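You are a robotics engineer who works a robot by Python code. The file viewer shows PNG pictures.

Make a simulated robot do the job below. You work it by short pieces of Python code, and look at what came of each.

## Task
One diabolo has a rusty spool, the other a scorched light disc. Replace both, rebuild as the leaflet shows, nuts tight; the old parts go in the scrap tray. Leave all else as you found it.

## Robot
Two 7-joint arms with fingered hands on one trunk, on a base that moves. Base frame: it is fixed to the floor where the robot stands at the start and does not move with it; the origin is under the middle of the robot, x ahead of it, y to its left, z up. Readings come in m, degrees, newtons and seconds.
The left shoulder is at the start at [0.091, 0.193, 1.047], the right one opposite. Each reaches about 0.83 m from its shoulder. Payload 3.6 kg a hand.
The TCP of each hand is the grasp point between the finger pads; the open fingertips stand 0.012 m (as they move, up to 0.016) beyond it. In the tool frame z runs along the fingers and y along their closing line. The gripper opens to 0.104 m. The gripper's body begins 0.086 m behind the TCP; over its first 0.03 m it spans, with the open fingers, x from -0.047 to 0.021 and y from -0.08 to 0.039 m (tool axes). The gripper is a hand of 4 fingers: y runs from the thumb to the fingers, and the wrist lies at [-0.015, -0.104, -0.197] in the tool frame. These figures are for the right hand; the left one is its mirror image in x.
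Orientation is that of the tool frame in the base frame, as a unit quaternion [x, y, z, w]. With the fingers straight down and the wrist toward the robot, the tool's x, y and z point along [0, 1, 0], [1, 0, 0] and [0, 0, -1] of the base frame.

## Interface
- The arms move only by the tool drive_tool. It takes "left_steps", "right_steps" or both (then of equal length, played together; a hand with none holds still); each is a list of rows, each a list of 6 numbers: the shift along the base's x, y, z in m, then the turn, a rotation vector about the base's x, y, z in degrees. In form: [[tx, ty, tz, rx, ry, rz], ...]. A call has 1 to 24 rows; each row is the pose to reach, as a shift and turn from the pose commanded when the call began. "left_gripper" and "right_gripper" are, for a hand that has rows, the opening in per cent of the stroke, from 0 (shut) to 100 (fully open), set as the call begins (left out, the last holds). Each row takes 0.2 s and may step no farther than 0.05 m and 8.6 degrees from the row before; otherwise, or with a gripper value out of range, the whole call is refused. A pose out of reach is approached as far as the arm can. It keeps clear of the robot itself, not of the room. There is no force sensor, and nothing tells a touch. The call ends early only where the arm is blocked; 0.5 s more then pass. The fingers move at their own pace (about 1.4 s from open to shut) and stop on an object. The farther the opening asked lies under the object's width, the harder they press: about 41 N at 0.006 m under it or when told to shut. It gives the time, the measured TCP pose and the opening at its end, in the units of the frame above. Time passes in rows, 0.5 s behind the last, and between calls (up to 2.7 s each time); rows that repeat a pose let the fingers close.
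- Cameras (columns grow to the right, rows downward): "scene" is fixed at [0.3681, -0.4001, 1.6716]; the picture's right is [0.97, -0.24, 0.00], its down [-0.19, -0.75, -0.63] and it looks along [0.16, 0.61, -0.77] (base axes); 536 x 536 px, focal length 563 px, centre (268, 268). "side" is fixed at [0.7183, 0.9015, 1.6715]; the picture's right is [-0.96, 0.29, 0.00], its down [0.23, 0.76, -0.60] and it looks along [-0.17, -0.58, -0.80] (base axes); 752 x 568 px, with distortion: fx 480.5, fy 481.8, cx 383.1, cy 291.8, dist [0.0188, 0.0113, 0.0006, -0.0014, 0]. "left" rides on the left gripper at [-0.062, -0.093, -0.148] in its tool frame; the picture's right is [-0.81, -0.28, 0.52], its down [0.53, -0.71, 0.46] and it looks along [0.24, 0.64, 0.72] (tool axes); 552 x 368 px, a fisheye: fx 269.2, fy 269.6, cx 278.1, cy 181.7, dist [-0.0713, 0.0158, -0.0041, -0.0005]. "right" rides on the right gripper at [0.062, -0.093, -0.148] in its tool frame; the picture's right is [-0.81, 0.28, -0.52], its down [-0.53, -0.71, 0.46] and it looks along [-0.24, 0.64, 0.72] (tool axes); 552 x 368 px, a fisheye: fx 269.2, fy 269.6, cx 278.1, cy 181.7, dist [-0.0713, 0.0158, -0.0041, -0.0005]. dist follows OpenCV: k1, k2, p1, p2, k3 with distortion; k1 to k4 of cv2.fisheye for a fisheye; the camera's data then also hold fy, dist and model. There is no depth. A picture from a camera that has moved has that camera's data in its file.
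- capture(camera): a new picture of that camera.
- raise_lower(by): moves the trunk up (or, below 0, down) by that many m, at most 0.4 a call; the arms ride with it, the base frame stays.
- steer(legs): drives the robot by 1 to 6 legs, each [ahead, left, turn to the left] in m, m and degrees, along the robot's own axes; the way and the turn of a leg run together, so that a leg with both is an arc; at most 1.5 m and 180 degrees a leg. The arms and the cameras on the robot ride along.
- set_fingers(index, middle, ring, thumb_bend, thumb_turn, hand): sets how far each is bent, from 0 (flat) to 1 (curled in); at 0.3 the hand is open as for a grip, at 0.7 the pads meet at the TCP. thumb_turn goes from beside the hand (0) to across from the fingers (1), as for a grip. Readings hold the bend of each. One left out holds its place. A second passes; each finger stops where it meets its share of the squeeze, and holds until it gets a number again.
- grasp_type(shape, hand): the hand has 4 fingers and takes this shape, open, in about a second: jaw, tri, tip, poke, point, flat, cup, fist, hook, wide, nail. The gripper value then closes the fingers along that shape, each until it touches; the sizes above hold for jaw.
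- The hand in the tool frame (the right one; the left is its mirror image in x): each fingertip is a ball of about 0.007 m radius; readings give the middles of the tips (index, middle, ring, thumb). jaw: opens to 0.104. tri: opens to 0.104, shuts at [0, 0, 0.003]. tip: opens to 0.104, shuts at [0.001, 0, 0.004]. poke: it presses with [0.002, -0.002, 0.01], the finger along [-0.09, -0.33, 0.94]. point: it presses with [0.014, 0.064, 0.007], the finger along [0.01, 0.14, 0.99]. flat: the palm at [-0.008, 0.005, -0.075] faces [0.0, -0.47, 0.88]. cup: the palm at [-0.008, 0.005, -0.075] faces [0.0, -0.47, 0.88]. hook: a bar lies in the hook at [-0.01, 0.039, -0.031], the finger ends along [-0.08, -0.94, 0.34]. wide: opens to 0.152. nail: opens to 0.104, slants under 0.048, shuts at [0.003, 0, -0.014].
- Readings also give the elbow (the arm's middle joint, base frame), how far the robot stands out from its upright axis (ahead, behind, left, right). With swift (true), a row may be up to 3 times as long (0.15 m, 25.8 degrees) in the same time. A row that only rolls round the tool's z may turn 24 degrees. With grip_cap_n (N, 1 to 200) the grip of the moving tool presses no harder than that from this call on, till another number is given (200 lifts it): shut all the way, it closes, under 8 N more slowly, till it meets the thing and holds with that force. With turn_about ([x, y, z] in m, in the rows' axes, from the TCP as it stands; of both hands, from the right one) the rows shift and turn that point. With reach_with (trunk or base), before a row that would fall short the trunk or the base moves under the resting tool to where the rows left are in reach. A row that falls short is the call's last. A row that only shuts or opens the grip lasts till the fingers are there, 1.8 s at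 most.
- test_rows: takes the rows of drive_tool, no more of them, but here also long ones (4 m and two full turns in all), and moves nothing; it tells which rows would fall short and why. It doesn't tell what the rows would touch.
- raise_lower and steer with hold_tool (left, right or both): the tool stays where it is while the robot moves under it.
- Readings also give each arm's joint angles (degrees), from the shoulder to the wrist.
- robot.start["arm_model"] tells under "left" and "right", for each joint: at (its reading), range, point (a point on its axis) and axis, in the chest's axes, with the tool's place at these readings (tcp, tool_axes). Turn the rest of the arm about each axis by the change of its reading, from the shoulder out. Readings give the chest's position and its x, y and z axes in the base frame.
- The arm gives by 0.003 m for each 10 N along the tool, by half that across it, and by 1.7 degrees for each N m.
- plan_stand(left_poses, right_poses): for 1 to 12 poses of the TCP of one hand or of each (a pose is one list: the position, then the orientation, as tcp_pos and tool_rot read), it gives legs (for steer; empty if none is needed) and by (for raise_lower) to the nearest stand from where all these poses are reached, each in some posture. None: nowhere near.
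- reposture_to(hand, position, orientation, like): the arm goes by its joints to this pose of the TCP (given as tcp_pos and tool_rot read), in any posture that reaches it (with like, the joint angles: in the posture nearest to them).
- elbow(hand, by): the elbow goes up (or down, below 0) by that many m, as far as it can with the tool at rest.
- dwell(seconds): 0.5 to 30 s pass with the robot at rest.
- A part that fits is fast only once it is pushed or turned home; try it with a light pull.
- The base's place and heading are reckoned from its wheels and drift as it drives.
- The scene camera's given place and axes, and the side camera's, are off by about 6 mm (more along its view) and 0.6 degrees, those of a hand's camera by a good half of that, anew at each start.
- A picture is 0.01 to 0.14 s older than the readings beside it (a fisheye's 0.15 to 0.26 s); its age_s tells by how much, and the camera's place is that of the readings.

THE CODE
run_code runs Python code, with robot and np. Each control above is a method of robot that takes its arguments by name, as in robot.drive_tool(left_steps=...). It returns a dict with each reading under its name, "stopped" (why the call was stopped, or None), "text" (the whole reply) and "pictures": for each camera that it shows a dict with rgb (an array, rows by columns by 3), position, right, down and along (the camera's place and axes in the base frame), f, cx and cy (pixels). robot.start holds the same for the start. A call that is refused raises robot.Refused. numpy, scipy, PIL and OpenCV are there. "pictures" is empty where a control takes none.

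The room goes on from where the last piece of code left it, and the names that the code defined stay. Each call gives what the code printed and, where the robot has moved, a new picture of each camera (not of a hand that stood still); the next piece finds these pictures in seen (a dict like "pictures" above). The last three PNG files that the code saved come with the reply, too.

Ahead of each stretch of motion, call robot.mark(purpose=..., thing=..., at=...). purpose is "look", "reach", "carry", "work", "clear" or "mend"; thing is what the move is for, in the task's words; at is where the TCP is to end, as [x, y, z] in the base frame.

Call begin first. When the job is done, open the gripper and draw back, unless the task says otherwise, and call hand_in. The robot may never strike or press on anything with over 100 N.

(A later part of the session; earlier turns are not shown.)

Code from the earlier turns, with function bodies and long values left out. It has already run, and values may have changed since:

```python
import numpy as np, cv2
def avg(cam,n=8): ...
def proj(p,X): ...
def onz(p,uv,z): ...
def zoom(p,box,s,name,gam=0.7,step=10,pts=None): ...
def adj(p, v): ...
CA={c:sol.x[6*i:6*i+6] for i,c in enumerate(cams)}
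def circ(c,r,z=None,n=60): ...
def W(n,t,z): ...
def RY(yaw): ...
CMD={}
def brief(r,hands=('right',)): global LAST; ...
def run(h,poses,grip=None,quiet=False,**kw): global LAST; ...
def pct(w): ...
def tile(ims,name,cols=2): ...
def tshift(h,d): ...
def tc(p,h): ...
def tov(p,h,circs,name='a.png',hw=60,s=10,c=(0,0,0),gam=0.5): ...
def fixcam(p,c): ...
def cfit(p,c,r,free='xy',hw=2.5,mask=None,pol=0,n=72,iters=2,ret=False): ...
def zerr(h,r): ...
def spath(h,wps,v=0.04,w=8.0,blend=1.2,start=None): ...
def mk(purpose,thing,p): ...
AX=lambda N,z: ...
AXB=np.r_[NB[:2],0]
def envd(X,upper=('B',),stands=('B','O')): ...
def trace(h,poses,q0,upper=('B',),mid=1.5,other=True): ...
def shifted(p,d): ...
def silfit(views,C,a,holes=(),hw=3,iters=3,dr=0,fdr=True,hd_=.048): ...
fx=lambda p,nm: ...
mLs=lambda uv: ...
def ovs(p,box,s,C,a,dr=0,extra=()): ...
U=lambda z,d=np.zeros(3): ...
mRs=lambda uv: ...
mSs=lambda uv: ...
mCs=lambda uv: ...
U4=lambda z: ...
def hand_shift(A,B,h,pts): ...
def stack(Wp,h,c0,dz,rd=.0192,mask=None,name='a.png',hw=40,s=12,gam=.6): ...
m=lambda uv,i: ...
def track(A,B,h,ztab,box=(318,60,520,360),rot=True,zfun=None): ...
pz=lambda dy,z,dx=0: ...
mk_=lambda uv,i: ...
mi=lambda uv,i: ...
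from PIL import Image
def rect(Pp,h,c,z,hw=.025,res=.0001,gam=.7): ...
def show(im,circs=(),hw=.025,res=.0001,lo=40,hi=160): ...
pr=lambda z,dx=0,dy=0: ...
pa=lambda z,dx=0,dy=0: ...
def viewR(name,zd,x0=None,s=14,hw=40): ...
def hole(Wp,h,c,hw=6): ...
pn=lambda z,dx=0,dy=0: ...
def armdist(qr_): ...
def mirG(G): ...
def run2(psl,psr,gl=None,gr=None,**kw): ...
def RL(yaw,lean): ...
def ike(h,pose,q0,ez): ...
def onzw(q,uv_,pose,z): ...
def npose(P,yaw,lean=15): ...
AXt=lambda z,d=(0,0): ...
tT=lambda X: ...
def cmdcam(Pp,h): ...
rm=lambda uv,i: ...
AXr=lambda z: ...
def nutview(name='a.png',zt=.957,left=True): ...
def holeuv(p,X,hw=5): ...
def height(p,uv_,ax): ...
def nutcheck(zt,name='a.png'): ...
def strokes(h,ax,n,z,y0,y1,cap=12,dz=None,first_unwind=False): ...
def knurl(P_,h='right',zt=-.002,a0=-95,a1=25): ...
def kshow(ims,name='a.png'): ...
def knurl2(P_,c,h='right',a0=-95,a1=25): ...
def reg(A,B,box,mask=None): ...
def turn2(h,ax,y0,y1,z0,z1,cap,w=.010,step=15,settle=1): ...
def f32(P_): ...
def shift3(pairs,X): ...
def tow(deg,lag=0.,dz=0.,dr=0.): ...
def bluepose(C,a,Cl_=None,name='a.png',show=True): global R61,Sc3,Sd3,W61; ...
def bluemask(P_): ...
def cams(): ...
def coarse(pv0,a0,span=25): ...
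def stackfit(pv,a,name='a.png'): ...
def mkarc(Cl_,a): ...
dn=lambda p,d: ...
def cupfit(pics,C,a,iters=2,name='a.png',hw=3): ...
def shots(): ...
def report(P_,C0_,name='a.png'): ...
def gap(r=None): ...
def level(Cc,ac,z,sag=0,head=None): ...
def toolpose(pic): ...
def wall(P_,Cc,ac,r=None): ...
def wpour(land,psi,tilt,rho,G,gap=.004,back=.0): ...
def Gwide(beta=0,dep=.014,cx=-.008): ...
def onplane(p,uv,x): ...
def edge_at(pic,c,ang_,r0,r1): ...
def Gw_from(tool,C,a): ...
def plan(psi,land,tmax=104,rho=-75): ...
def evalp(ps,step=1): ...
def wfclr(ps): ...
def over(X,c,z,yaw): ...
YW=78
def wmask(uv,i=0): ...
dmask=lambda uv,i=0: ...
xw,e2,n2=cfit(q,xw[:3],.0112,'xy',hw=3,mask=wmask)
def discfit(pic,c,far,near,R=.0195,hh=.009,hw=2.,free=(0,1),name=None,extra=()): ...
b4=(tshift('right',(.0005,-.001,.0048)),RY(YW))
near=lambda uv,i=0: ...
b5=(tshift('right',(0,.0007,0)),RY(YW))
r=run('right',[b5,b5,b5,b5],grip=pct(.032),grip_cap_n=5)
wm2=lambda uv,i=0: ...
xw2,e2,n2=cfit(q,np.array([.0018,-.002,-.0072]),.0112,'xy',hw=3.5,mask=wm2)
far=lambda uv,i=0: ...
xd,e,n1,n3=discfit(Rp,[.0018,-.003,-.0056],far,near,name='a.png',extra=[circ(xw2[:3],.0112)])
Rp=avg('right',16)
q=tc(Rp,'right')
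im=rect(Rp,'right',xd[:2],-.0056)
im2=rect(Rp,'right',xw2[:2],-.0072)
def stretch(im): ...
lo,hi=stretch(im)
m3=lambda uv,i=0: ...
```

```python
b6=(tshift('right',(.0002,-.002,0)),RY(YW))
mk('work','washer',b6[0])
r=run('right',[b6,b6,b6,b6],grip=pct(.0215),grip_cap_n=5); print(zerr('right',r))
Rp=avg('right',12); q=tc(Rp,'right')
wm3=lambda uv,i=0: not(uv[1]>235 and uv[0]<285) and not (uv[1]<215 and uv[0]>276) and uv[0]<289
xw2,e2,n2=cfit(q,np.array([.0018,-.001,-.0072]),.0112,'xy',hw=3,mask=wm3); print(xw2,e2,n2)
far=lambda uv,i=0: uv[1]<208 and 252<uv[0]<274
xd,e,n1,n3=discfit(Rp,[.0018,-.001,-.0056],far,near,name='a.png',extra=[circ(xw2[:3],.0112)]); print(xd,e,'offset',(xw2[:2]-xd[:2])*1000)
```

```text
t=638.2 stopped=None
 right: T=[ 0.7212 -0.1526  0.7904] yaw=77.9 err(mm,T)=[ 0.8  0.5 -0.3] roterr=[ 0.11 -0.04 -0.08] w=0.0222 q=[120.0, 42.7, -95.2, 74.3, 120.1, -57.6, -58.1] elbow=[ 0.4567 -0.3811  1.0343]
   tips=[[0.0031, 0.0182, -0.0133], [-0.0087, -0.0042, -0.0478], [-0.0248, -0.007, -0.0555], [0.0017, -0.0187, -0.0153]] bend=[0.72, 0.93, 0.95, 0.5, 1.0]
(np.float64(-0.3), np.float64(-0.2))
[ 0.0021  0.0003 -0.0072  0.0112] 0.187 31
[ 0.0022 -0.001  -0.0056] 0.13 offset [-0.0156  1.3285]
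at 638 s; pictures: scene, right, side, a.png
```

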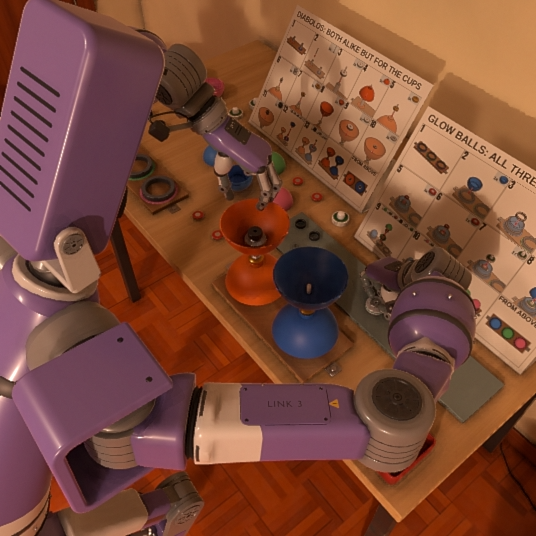

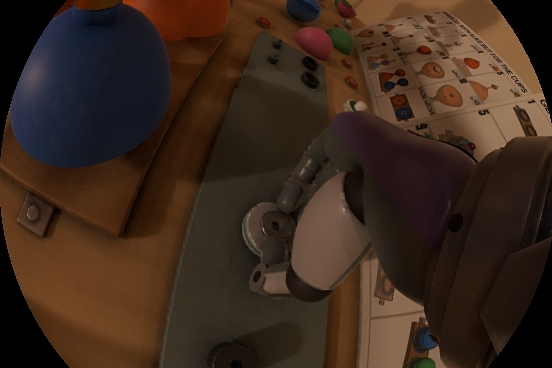

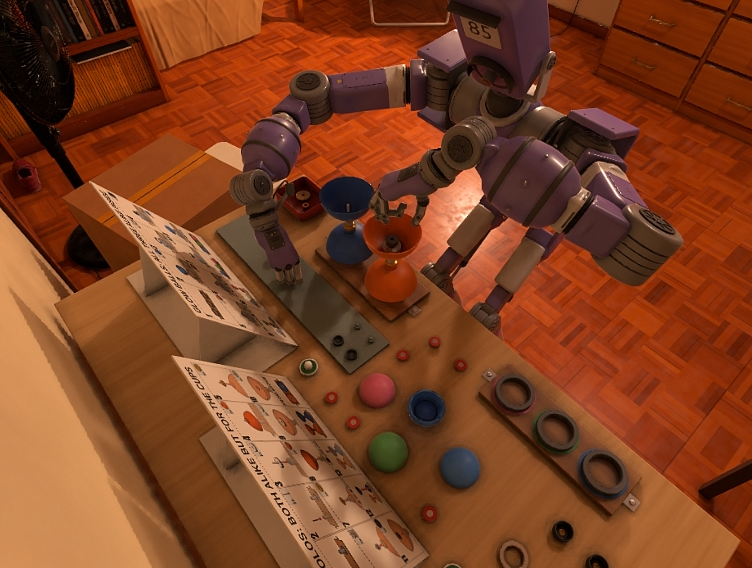

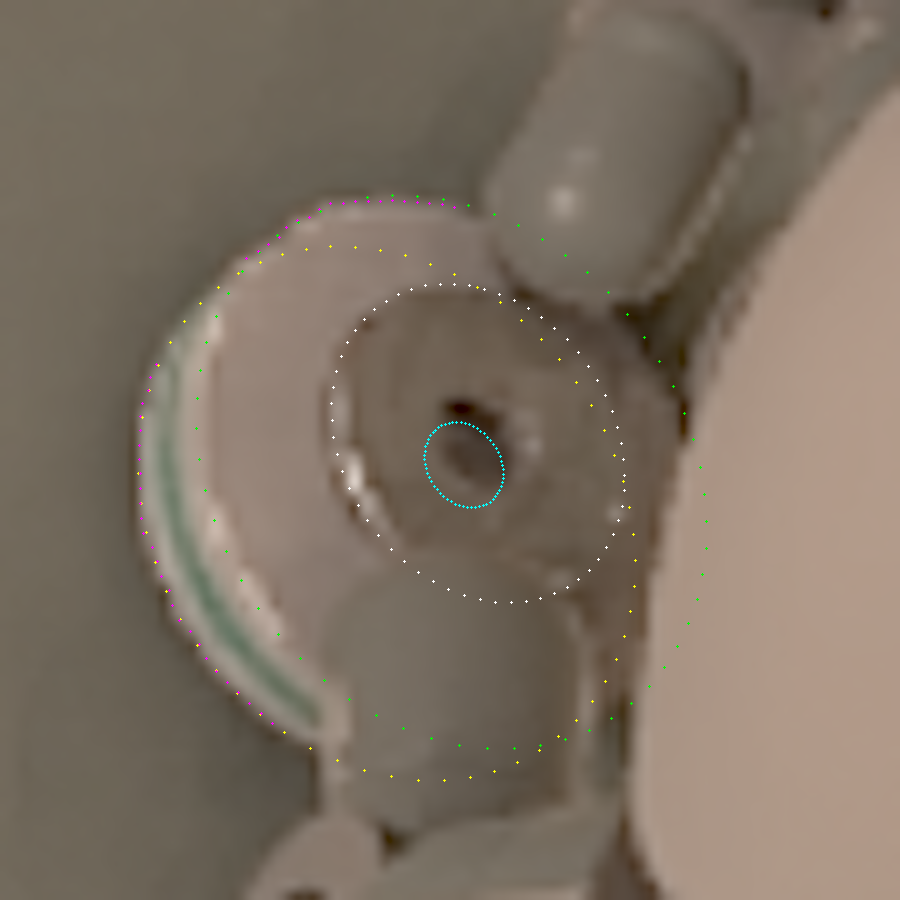

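```python
r=run('right',[b6],grip=pct(.016),grip_cap_n=5); print(zerr('right',r))
Rp=avg('right',12); q=tc(Rp,'right')
xw2,e2,n2=cfit(q,np.array([.002,-.001,-.0072]),.0112,'xy',hw=3,mask=wmask); print(xw2,e2,n2)
xd,e,n1,n3=discfit(Rp,[.0018,-.001,-.0056],far,near,name='a.png',extra=[circ(xw2[:3],.0112)]); print(xd,e,'offset',(xw2[:2]-xd[:2])*1000)
```

```text
t=639.1 stopped=None
 right: T=[ 0.7213 -0.1525  0.7905] yaw=77.9 err(mm,T)=[ 0.8  0.6 -0.2] roterr=[ 0.11 -0.04 -0.08] w=0.0145 q=[120.0, 42.7, -95.2, 74.3, 120.1, -57.6, -58.1] elbow=[ 0.4567 -0.3811  1.0343]
   tips=[[0.0029, 0.0136, -0.0149], [-0.0094, -0.0038, -0.0512], [-0.0247, -0.0074, -0.0589], [0.0031, -0.0154, -0.0162]] bend=[0.74, 0.96, 0.97, 0.5, 1.0]
(np.float64(-0.2), np.float64(-0.2))
[ 0.0013 -0.0014 -0.0072  0.0112] 0.273 32
[ 0.0021 -0.0013 -0.0056] 0.15 offset [-0.7768 -0.1034]
at 639 s; pictures: scene, right, side, a.png
```

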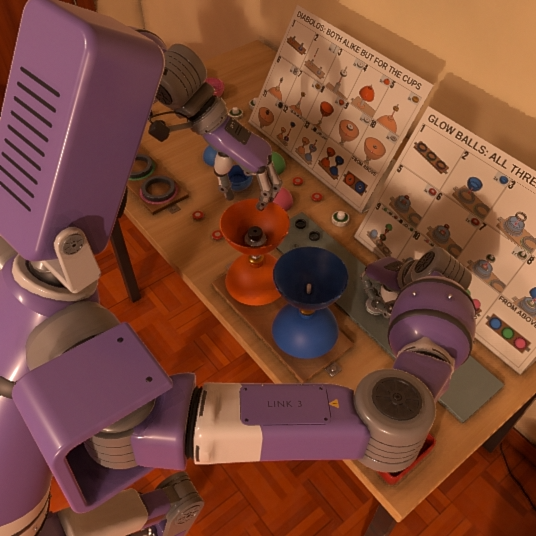

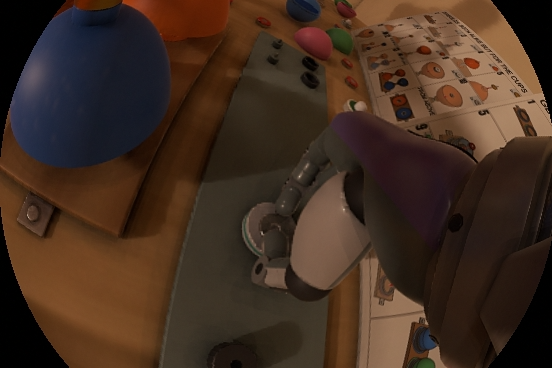

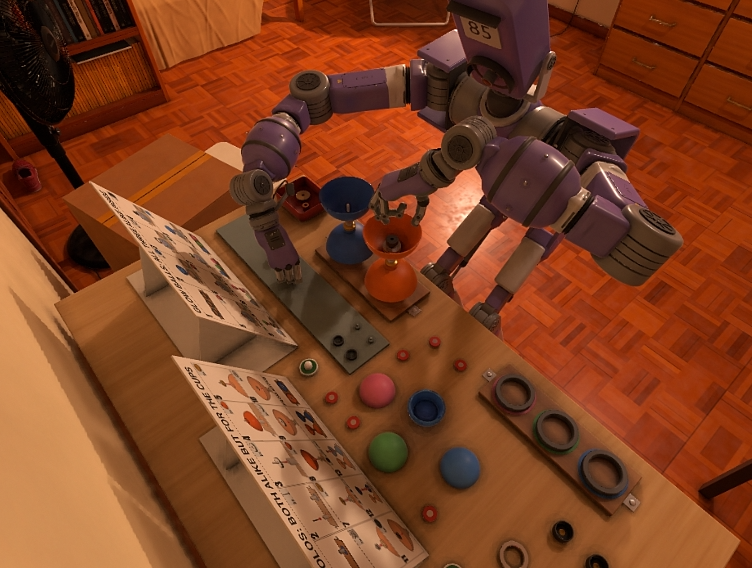

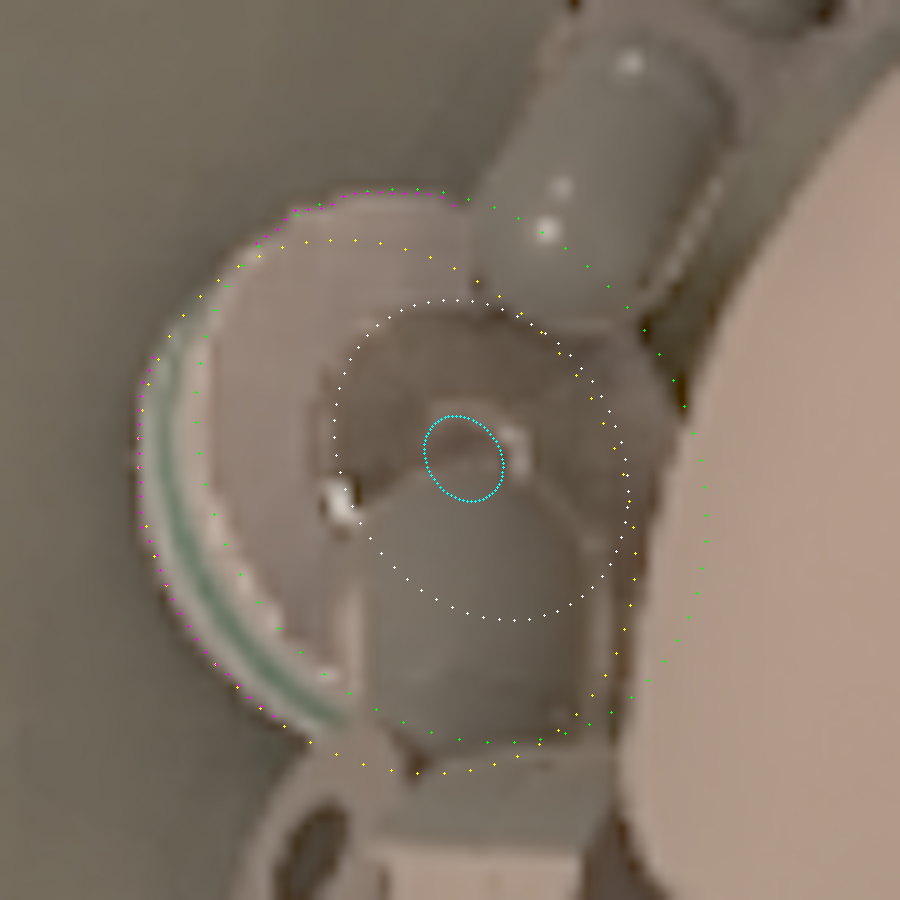

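```python
XN=CMD['right'][0]+CMD['right'][1]@xd
up_=over(XN,(.0005,0),.822,YW)
mk('clear','washer',up_[0])
r=run('right',[b6,b6,b6]+[(b6[0]+[0,0,.004],b6[1]),(b6[0]+[0,0,.014],b6[1]),(up_[0]-[0,0,.006],b6[1]),up_],grip=pct(.032),grip_cap_n=5,quiet=True)
mk('reach','new light disc',over(XN,(.0005,0),.797,YW)[0])
r=robot.grasp_type(shape='tip',hand='right'); LAST=r; brief(r,('right',))
Rp=avg('right',12); q=tc(Rp,'right'); pt,Rt=CMD['right']; c_=Rt.T@(XN-pt); print(c_)
uvc=proj(q,c_)[0]
far=lambda uv,i=0: (uv-uvc)@[.75,-.66]>3 or (uv[1]<uvc[1]-15) ; near=lambda uv,i=0: (uv-uvc)@[-.75,.66]>12
xw2,e2,n2=cfit(q,c_-[0,0,.0016],.0112,'xy',hw=3); print(xw2,e2,n2)
xd,e,n1,n3=discfit(Rp,c_,far,near,name='a.png',extra=[circ(xw2[:3],.0112)]); print(xd,e,n1,n3,'offset',(xw2[:2]-xd[:2])*1000)
im=rect(Rp,'right',xd[:2],xd[2]); im2=rect(Rp,'right',xw2[:2],xw2[2]); lo,hi=stretch(im)
tile([cv2.resize(show(im,(.019,.003),lo=lo,hi=hi*1.2),None,fx=1.3,fy=1.3),cv2.resize(show(im2,(.011,.0035),lo=lo,hi=hi*1.2),None,fx=1.3,fy=1.3)],'b.png')
```

```text
t=642.4 stopped=None
 right: T=[ 0.7189 -0.1546  0.822 ] yaw=77.9 err(mm,T)=[ 0.3 -0.6  0. ] roterr=[ 0.11 -0.04 -0.08] w=0.0938 q=[122.7, 44.0, -93.9, 76.4, 119.7, -60.3, -55.3] elbow=[ 0.455  -0.3874  1.049 ]
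   tips=[[0.0002, 0.0571, 0.0023], [-0.0096, -0.0033, -0.047], [-0.0246, -0.0071, -0.055], [-0.0005, -0.0592, 0.0017]] bend=[0.31, 0.93, 0.95, 0.33, 0.98]
[0.0005 0.     0.0257]
[0.0008 0.     0.0241 0.0112] 0.606 34
[0.0013 0.0012 0.0257] 0.18 3 14 offset [-0.5574 -1.1523]
at 642 s; pictures: scene, right, side, a.png, b.png
```

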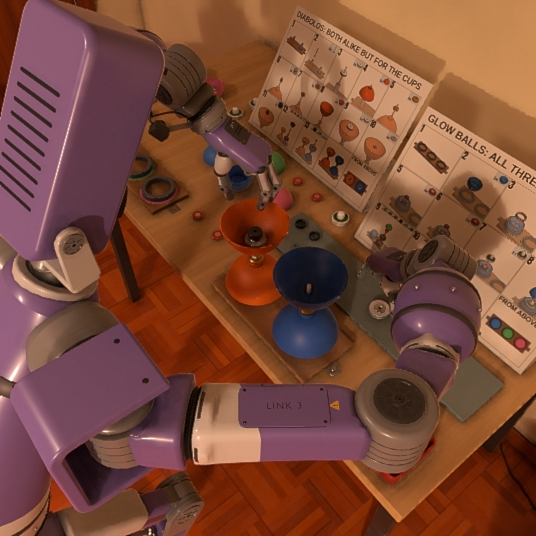

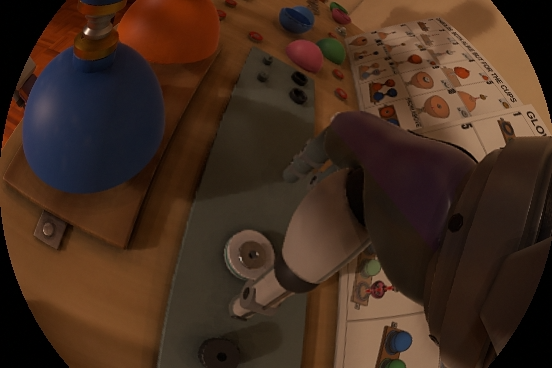

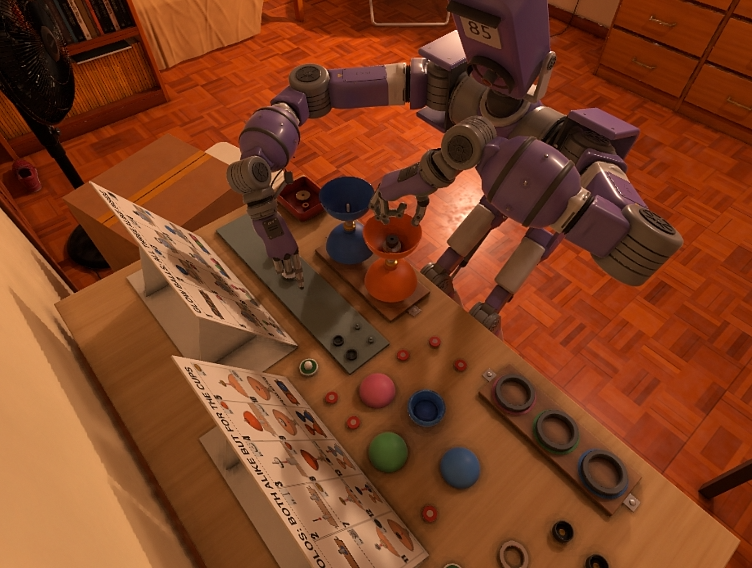

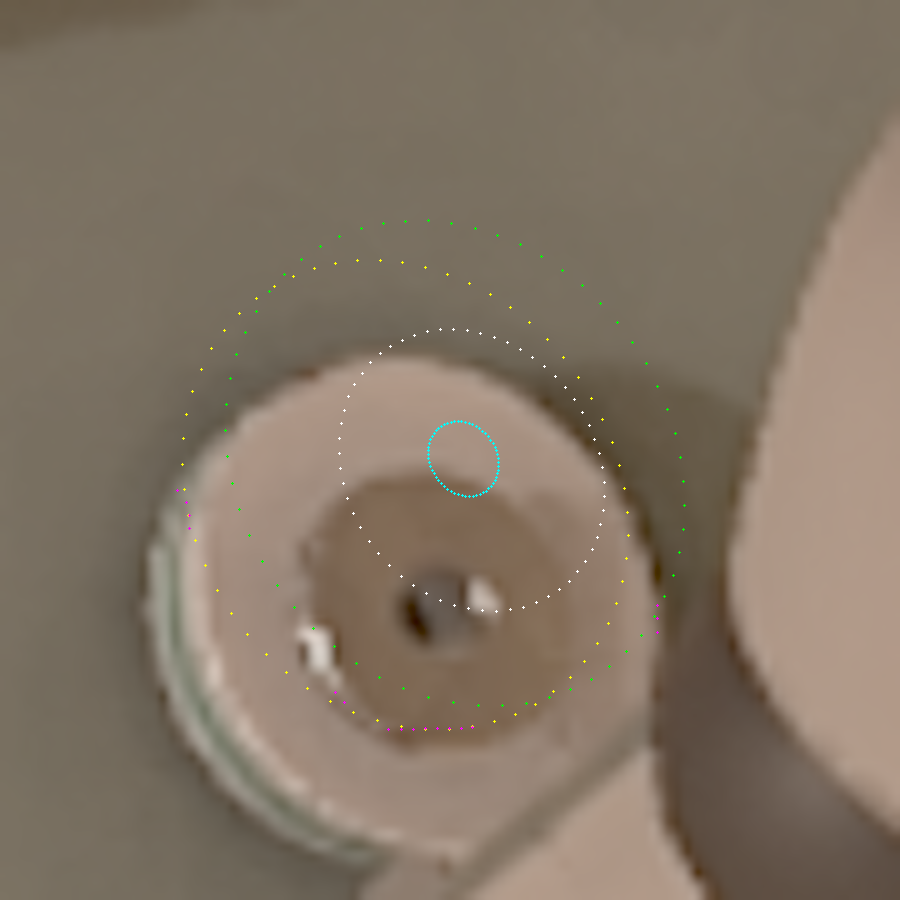

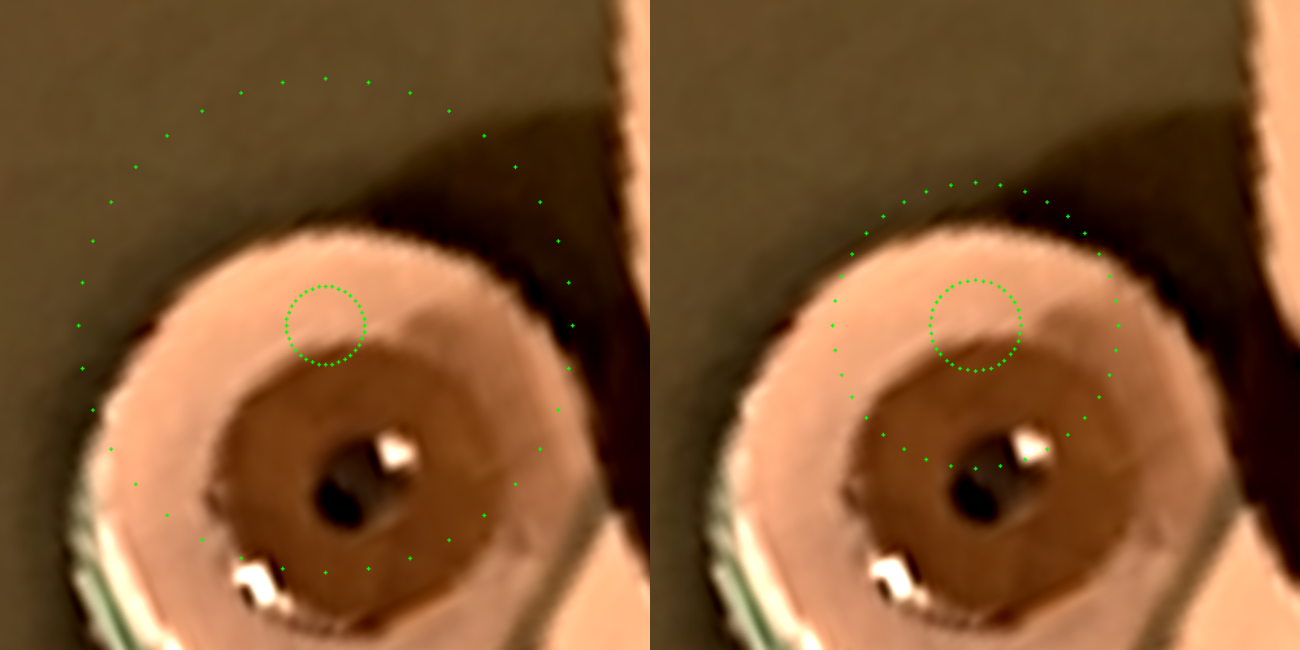

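```python
c_=onz(q,np.array([251.3,256.]),.0257); print(c_); uvc=proj(q,c_)[0]
vis=lambda uv: not(uv[0]>272 and uv[1]>258) and not (uv[1]>275 and uv[0]>244) and not (uv[0]>262 and uv[1]>264)
far=lambda uv,i=0: ((uv-uvc)@[.75,-.66]>0) and vis(uv) ; near=lambda uv,i=0: (uv-uvc)@[-.75,.66]>14 and vis(uv)
xw2,e2,n2=cfit(q,onz(q,np.array([252.5,254.3]),.0241),.0112,'xy',hw=2.5); print(xw2,e2,n2,cfit(q,xw2[:3],.0112,'xyr',hw=2))
xd,e,n1,n3=discfit(Rp,c_,far,near,hw=3,name='a.png',extra=[circ(xw2[:3],.0112)]); print(xd,e,n1,n3,'offset',(xw2[:2]-xd[:2])*1000)
print(cfit(q,xd,.019,'xyr',hw=2,pol=-1,mask=far))
im=rect(Rp,'right',xd[:2],xd[2]); im2=rect(Rp,'right',xw2[:2],xw2[2]); lo,hi=stretch(im)
tile([cv2.resize(show(im,(.019,.003),lo=lo,hi=hi*1.2),None,fx=1.3,fy=1.3),cv2.resize(show(im2,(.011,.0035),lo=lo,hi=hi*1.2),None,fx=1.3,fy=1.3)],'b.png')
Sp=avg('scene'); Image.fromarray(zoom(Sp,(362,292,398,326),20,None,gam=.6)).save('c.png')
```

```text
[-0.0007 -0.0127  0.0257]
[-0.0006 -0.0121  0.0241  0.0112] 0.178 68 (array([-0.0009, -0.0116,  0.0241,  0.0107]), 0.14, 67)
[-0.0008 -0.0109  0.0257] 0.26 48 33 offset [ 0.1735 -1.2015]
(array([-0.0006, -0.0108,  0.0257,  0.0192]), 0.062, 29)
at 642 s; pictures: a.png, b.png, c.png
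```

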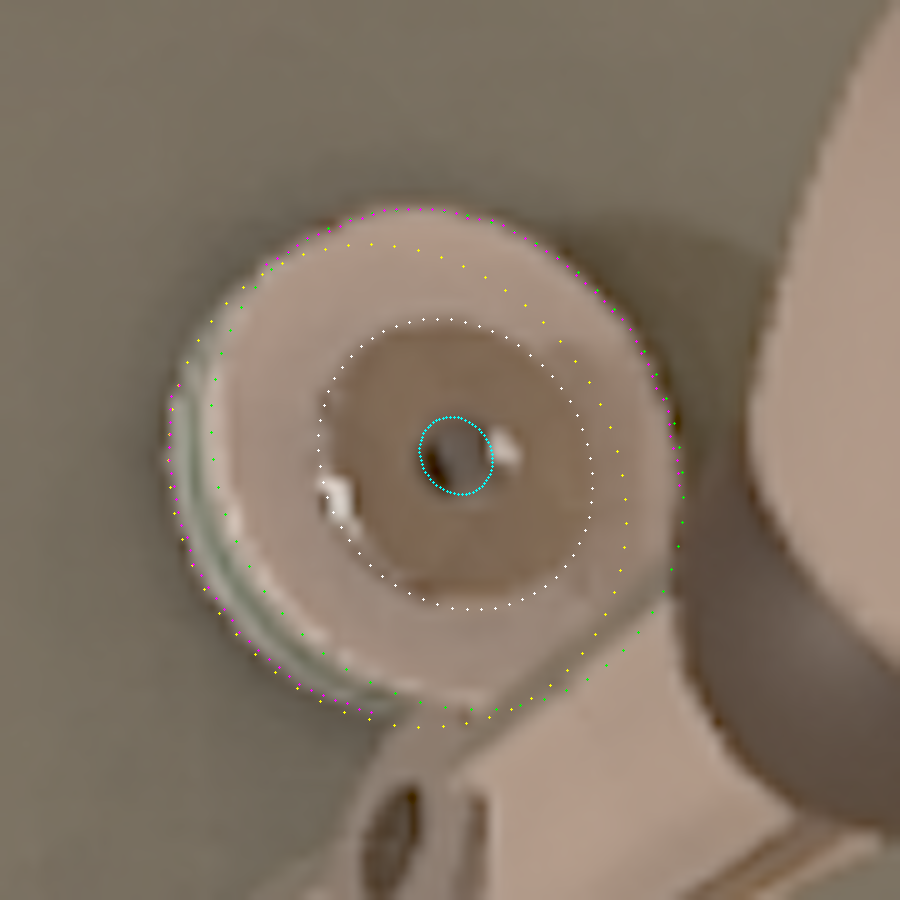

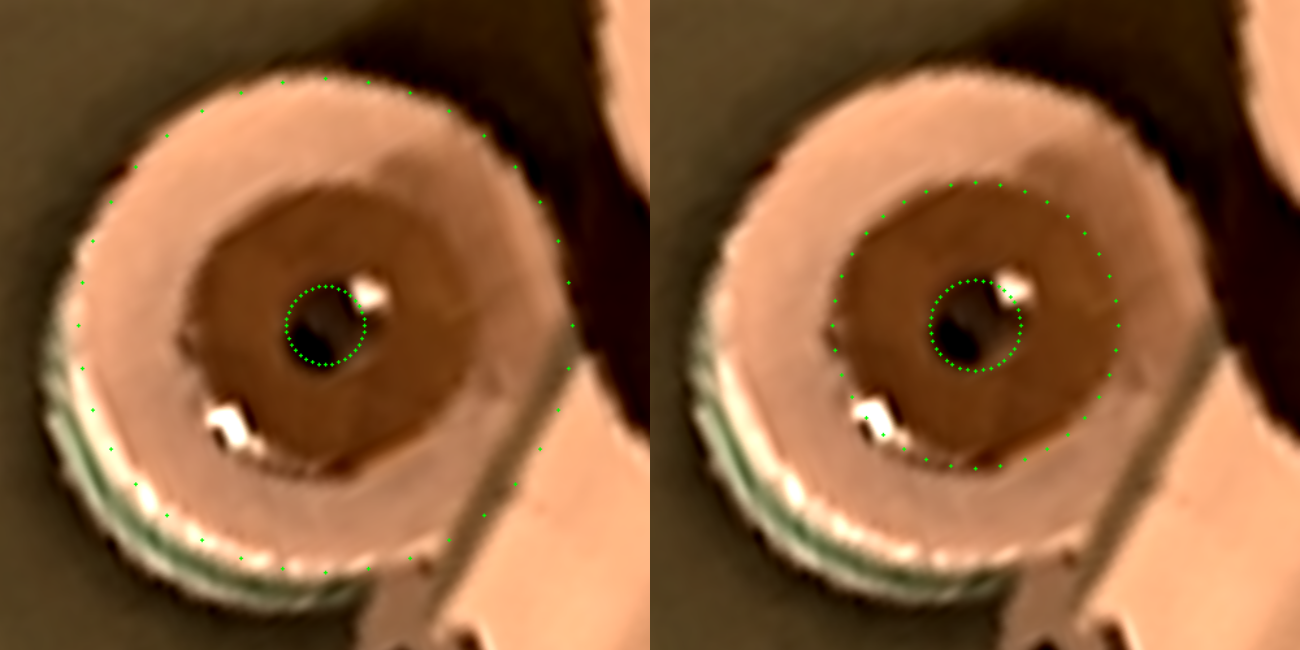

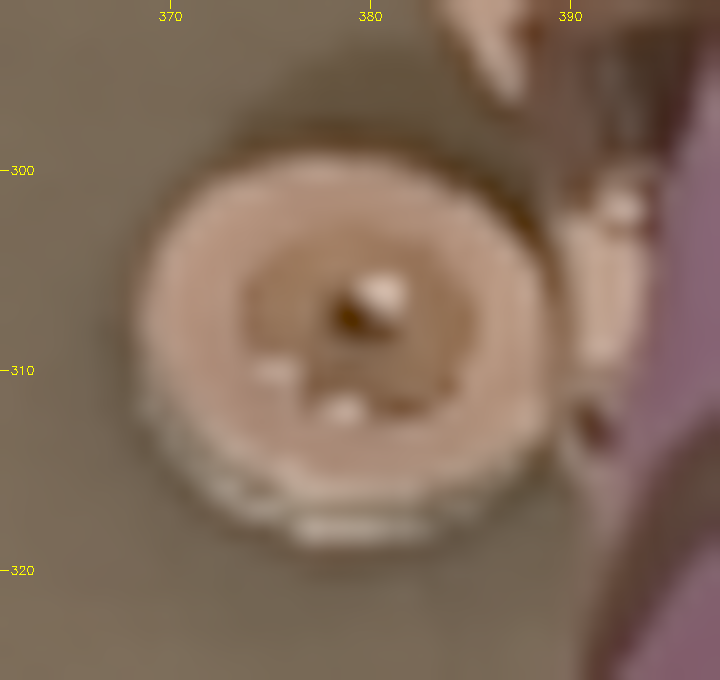

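```python
pt,Rt=CMD['right']; XN=pt+Rt@np.array([-.0007,-.0108,.0257])
c1=over(XN,(.0004,-.0006),.7975,YW)
mk('reach','new light disc',c1[0])
r=run('right',spath('right',[(c1[0]+[0,0,.014],YW,.006),(c1[0]+[0,0,.003],YW,.006),(c1[0],YW,.003)],blend=.8)+[c1,c1],grip=pct(.05),grip_cap_n=5); print(zerr('right',r))
Rp=avg('right',12); q=tc(Rp,'right'); c_=np.array([.0004,-.0006,.0012]); uvc=proj(q,c_)[0]; tp=np.array(r['right_fingertips'])
vis=lambda uv: uv[1]<250 and uv[0]<285
far=lambda uv,i=0: ((uv-uvc)@[.75,-.66]>0) and vis(uv) ; near=lambda uv,i=0: (uv-uvc)@[-.75,.66]>14 and vis(uv)
xd,e,n1,n3=discfit(Rp,c_,far,near,hw=3); print(xd,e,n1,n3)
tov(Rp,'right',[circ(xd,.0195),circ(xd+[0,0,.009],.0195),tp[[0,3]]],name='a.png',hw=65,s=7,c=xd)
Sp=avg('scene'); Dp=avg('side'); tile([zoom(Sp,(355,275,405,325),12,None,gam=.6),zoom(Dp,(268,250,312,294),13,None,gam=.6)],'b.png')
```

```text
t=644.7 stopped=None
 right: T=[ 0.7177 -0.1656  0.7998] yaw=77.8 err(mm,T)=[ 0.1 -1.4  2.3] roterr=[-0.04 -0.11 -0.2 ] w=0.0512 q=[119.8, 44.8, -93.3, 75.5, 119.2, -59.4, -58.0] elbow=[ 0.4533 -0.3919  1.0354]
   tips=[[0.0003, 0.0336, 0.0044], [-0.0096, -0.0033, -0.047], [-0.0246, -0.0071, -0.055], [0.0, -0.0329, 0.0025]] bend=[0.5, 0.93, 0.95, 0.51, 1.0]
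(np.float64(2.3), np.float64(1.3))
[ 0.0004 -0.0009  0.0012] 0.29 28 22
at 645 s; pictures: scene, right, side, a.png, b.png
```

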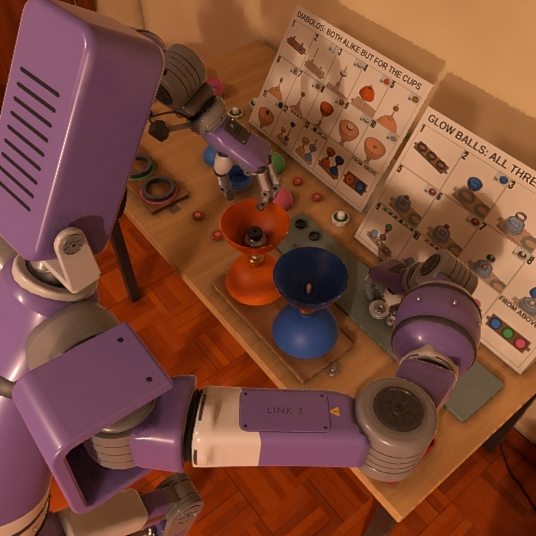

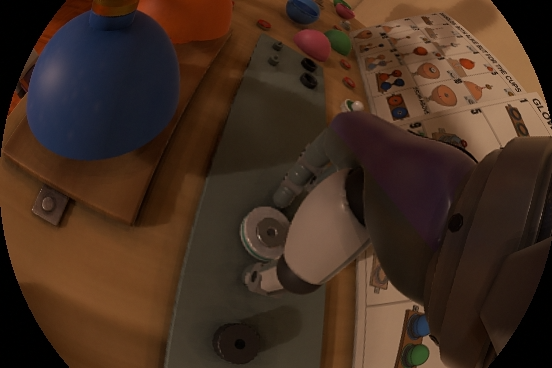

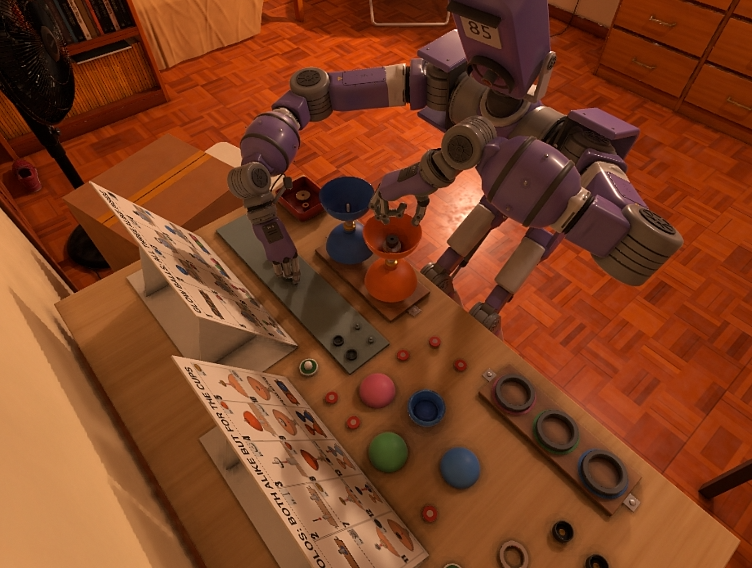

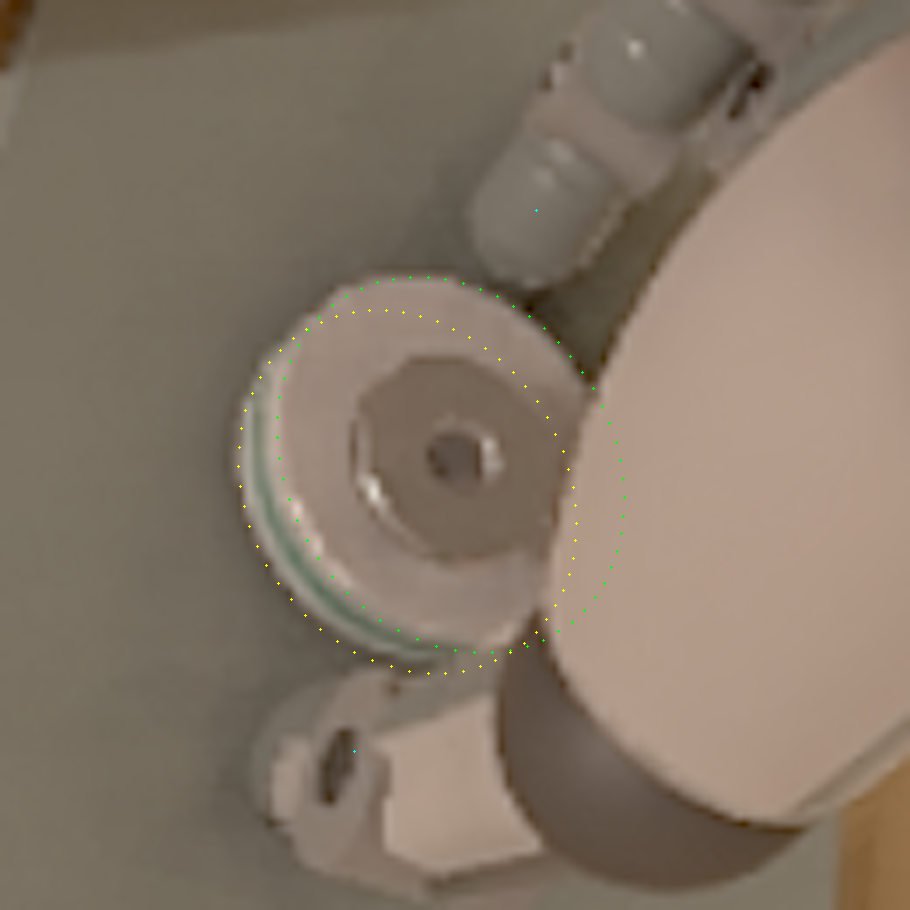

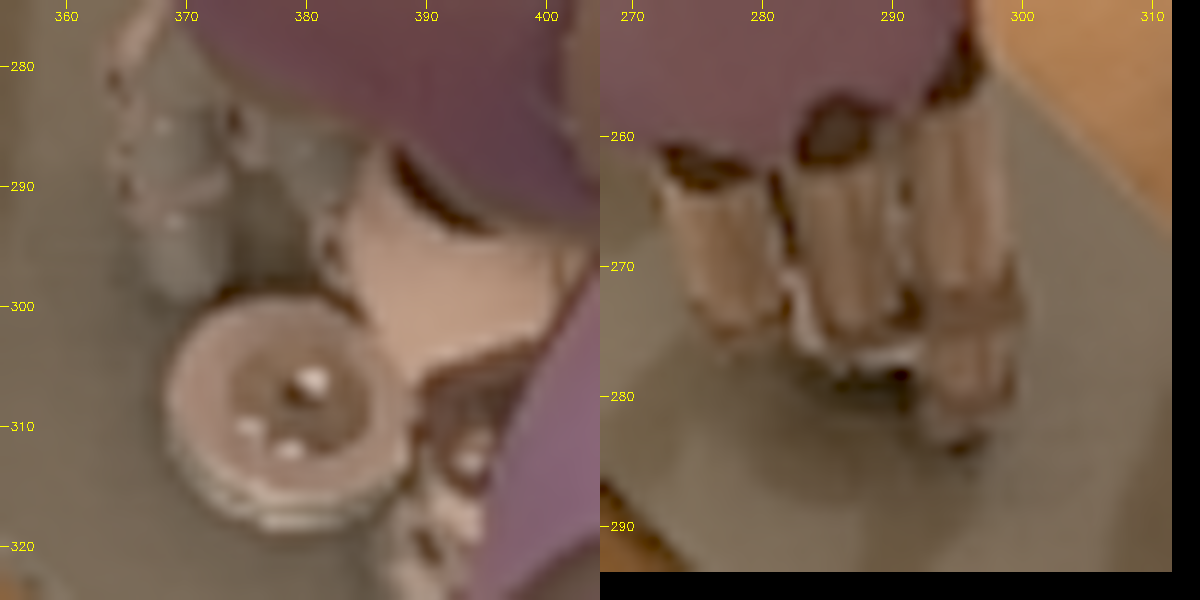

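```python
c2=(tshift('right',(0,-.0003,.0007)),RY(YW))
r=run('right',[c2]*2,grip=pct(.026),grip_cap_n=5,quiet=True)
r=run('right',[c2]*2,grip_cap_n=5); print(zerr('right',r))
R0p=avg('right',8); print(hole(R0p,'right',xd))
if r['right_gripper_width']>.029:
    mk('carry','new light disc',c2[0]+[0,0,.01])
    r=run('right',[(c2[0]+[0,0,z],c2[1]) for z in (.003,.006,.010,.010)],grip_cap_n=5)
Rp=avg('right',12); Sp=avg('scene'); print(hole(Rp,'right',xd))
tile([zoom(R0p,(230,180,310,290),6,None,gam=.6),zoom(Rp,(230,180,310,290),6,None,gam=.6),zoom(Sp,(355,275,405,325),10,None,gam=.6)],'a.png')
```

```text
t=646.1 stopped=None
 right: T=[ 0.7177 -0.1655  0.8002] yaw=77.9 err(mm,T)=[ 0.1 -0.9  3.4] roterr=[-0.04 -0.11 -0.08] w=0.0326 q=[119.8, 44.8, -93.3, 75.4, 119.2, -59.4, -58.0] elbow=[ 0.4533 -0.3919  1.0354]
   tips=[[0.0001, 0.0228, 0.0037], [-0.0082, -0.0043, -0.0551], [-0.0253, -0.007, -0.062], [0.0003, -0.0249, 0.0031]] bend=[0.57, 0.98, 1.0, 0.57, 1.0]
(np.float64(3.4), np.float64(2.1))
[267.062  234.4019]
t=647.1 stopped=None
 right: T=[ 0.7178 -0.1656  0.8069] yaw=77.9 err(mm,T)=[ 0.3 -1.1  0.1] roterr=[ 0.11 -0.04 -0.08] w=0.034 q=[122.7, 45.0, -95.9, 76.1, 121.2, -59.1, -57.9] elbow=[ 0.4495 -0.3923  1.043 ]
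   tips=[[0.0001, 0.0246, 0.0036], [-0.0095, -0.0036, -0.0553], [-0.0249, -0.0065, -0.0627], [0.0003, -0.0249, 0.0031]] bend=[0.56, 0.98, 1.0, 0.57, 1.0]
[267.0984 234.2205]
at 647 s; pictures: scene, right, side, a.png
```

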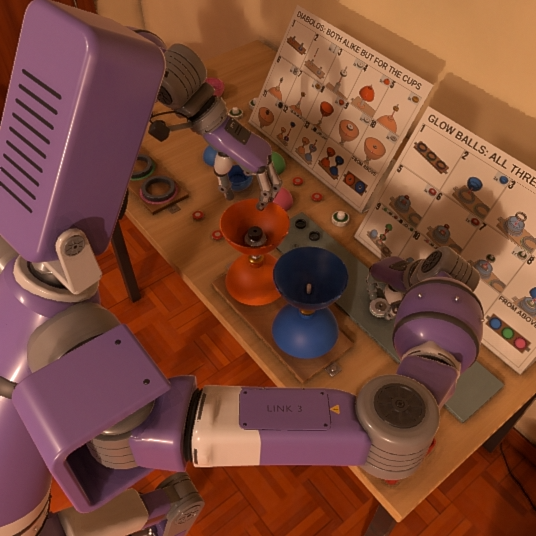

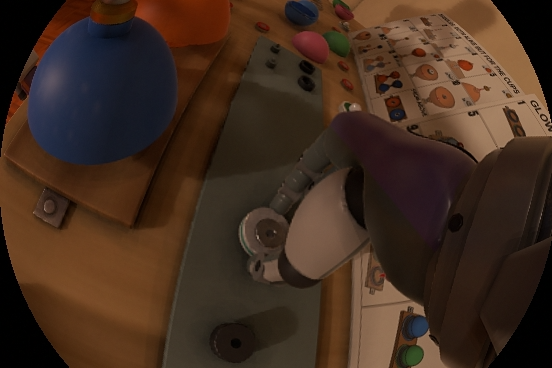

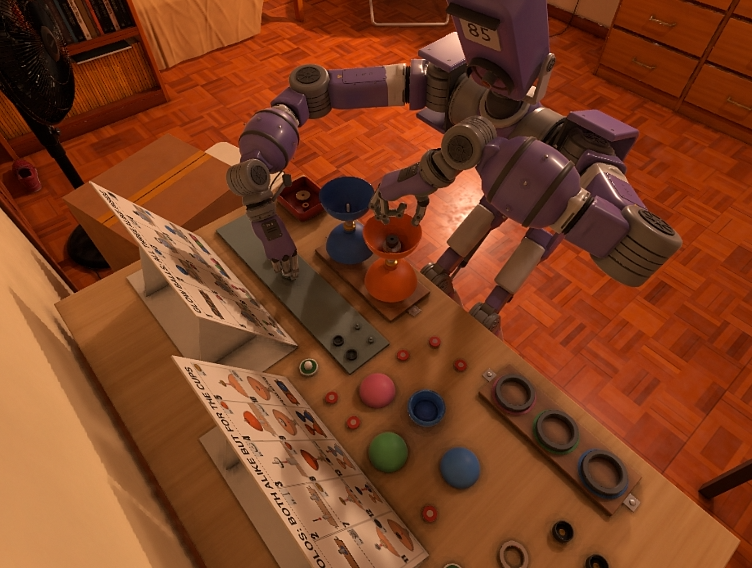

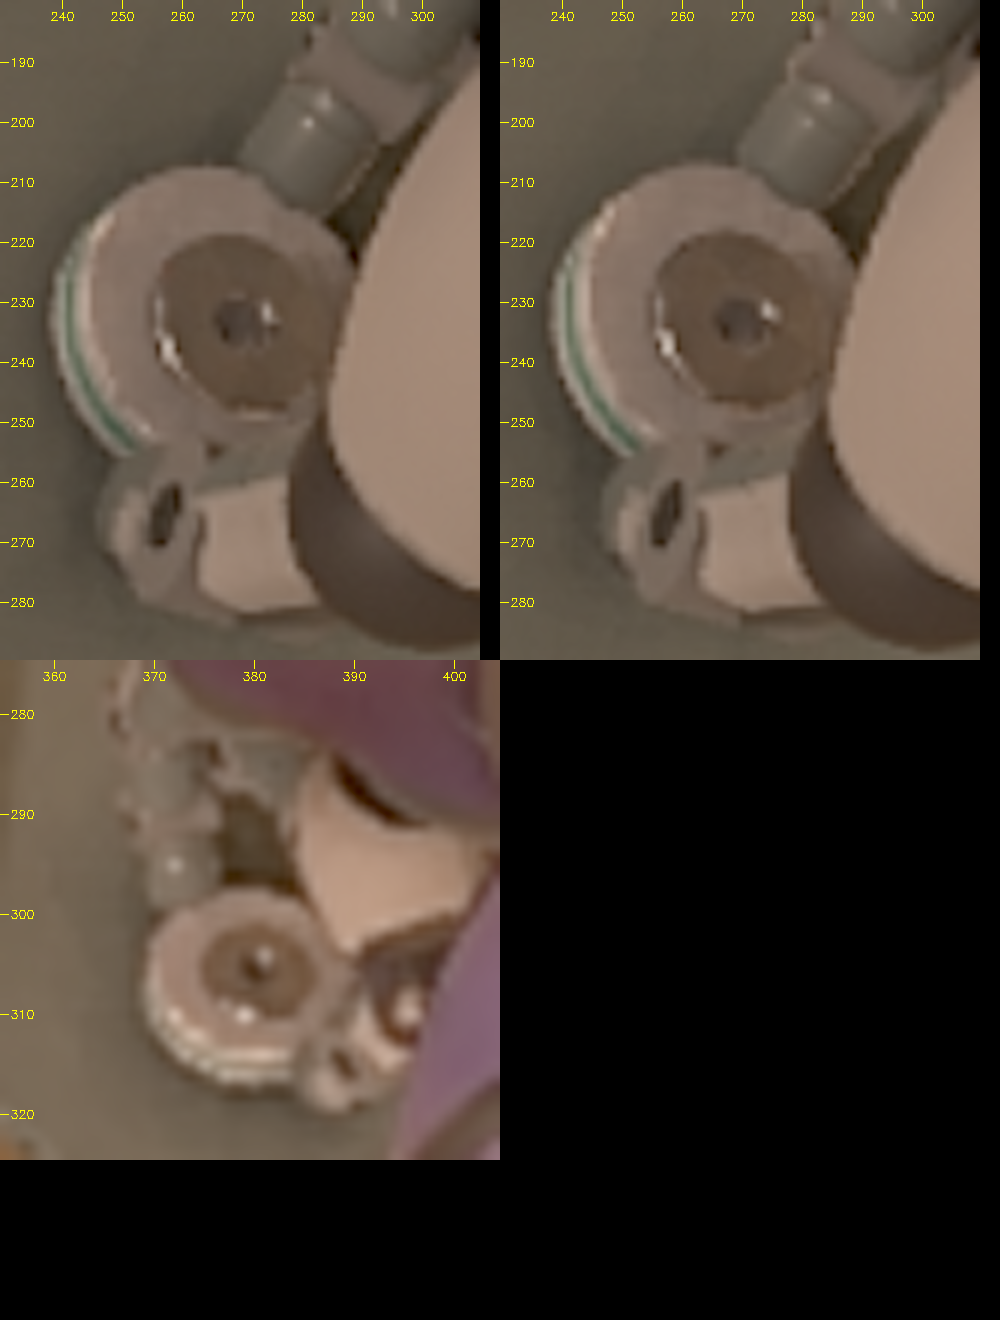

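```python
Q19=shots(); q=tc(Q19[3],'right'); uvc=proj(q,np.array([.0004,-.001,.003]))[0]
vis=lambda uv: uv[1]<251 and uv[0]<287 and not(271<uv[0]<284 and uv[1]<218)
far=lambda uv,i=0: ((uv-uvc)@[.75,-.66]>0) and vis(uv) ; near=lambda uv,i=0: (uv-uvc)@[-.75,.66]>14 and vis(uv)
for dz in (.0015,.003,.0045): print(discfit(Q19[3],[.0004,-.001,dz],far,near,R=.0193,hh=.008,hw=3))
xd=discfit(Q19[3],[.0004,-.001,.003],far,near,R=.0193,hh=.008,hw=3)[0]
xw2,e2,n2=cfit(q,xd-[0,0,.0016],.011,'xy',hw=2.5,mask=lambda uv,i=0:uv[0]<283); print(xw2,e2,n2)
pL=shifted(adj(Q19[2],CA['left']),W(.0025,-.0003,0)); pS=fixcam(Q19[0],'scene'); pD=fixcam(Q19[1],'side')
line=np.array([AX(AXB,z) for z in (.9265,.9365,.9465)])
tile([zoom(Q19[2],(332,102,362,132),14,None,gam=.5,pts=proj(pL,line)),zoom(Q19[0],(298,277,320,299),19,None,gam=.5,pts=proj(pS,line)),zoom(Q19[1],(338,197,358,217),21,None,gam=.5,pts=proj(pD,line))],'a.png',cols=3)
d1=over(AX(AXB,0),xd[:2],.966,YW)
ps=spath('right',[(CMD['right'][0]+W(-.005,0,.06),YW,.022),(W(.675,-.15,.985),YW,.032),(AX(d1[0],1.003),YW,.028),(d1[0],YW,.012)],blend=2.0)+[d1,d1]
print(len(ps),trace('right',ps,LAST['right_joint angles'],upper=('O','B'))[1:4])
print([round(float(envd(np.r_[circ(p_[0]-[0,0,.012],.021),[p_[0]+p_[1]@[0,.04,0],p_[0]+p_[1]@[0,-.04,0]]],('B',))['B'].min()),3) for p_ in ps])
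```

```text
(array([ 0.0015, -0.0021,  0.0015]), 0.11, 22, 22)
(array([ 0.0012, -0.0011,  0.003 ]), 0.09, 21, 23)
(array([ 0.0009, -0.0002,  0.0045]), 0.1, 22, 23)
[ 0.0011 -0.0015  0.0014  0.011 ] 0.391 64
18 (np.float64(0.0), 28, {'table': 0.027, 'B': -0.006, 'O': 0.047, 'leaf': 0.065, 'tray': 0.132, 'balls': 0.276, 'arm': 0.074})
[0.077, 0.074, 0.076, 0.08, 0.086, 0.066, 0.045, 0.022, 0.004, 0.009, 0.013, 0.012, 0.003, 0.004, 0.002, 0.001, 0.001, 0.001]
at 647 s; pictures: a.png
```

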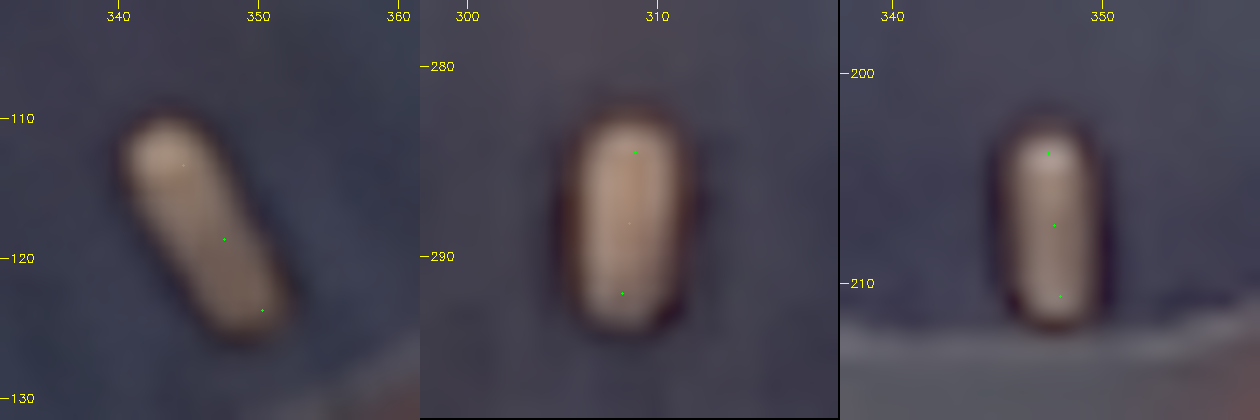

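```python
d1=over(AX(AXB,0),xd[:2],.970,YW)
ps=spath('right',[(CMD['right'][0]+W(-.005,0,.06),YW,.022),(W(.685,-.15,1.005),YW,.032),(AX(d1[0],1.012),YW,.028),(d1[0],YW,.012)],blend=2.0)+[d1,d1]
print(len(ps),[round(float(envd(np.r_[circ(p_[0]-[0,0,.012],.021),[p_[0]+p_[1]@[0,.04,0],p_[0]+p_[1]@[0,-.04,0]]],('B',))['B'].min()),3) for p_ in ps])
mk('carry','new light disc and washer',AX(d1[0],.943))
r=run('right',ps,grip_cap_n=5); print(zerr('right',r))
Q20=shots(); q=tc(Q20[3],'right'); print('in hand',reg(Q19[3],Q20[3],(252,215,282,250)))
pt,Rt=CMD['right']; XC=pt+Rt@xd
line=np.array([AX(AXB,z) for z in (.9265,.9365,.9465,XC[2]-.008,XC[2],XC[2]+.0016)])
tile([zoom(Q20[2],(315,78,365,128),12,None,gam=.5,pts=proj(pL,line)),zoom(Q20[0],(292,260,328,296),16,None,gam=.5,pts=proj(pS,line)),zoom(Q20[1],(333,184,363,214),20,None,gam=.5,pts=proj(pD,line)),zoom(Q20[3],(215,195,305,285),6,None,gam=.5,pts=proj(cmdcam(Q20[3],'right'),line))],'a.png')
```

```text
19 [0.077, 0.074, 0.076, 0.082, 0.091, 0.069, 0.052, 0.039, 0.026, 0.022, 0.024, 0.024, 0.019, 0.008, 0.004, 0.001, 0.003, 0.003, 0.003]
t=651.0 stopped=None
 right: T=[ 0.5676 -0.1193  0.9697] yaw=77.9 err(mm,T)=[-0.7  0.8 -0.3] roterr=[-0.04 -0.11 -0.08] w=0.0352 q=[142.9, 59.9, -91.0, 115.9, 118.6, -64.7, -23.3] elbow=[ 0.3813 -0.4485  1.1142]
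   tips=[[0.0001, 0.0246, 0.0036], [-0.0088, -0.003, -0.0536], [-0.0249, -0.0065, -0.0627], [0.0003, -0.0249, 0.0031]] bend=[0.57, 0.97, 0.99, 0.56, 1.0]
(np.float64(-0.3), np.float64(-1.1))
in hand [-0.2  -0.45]
at 651 s; pictures: scene, right, side, a.png
```

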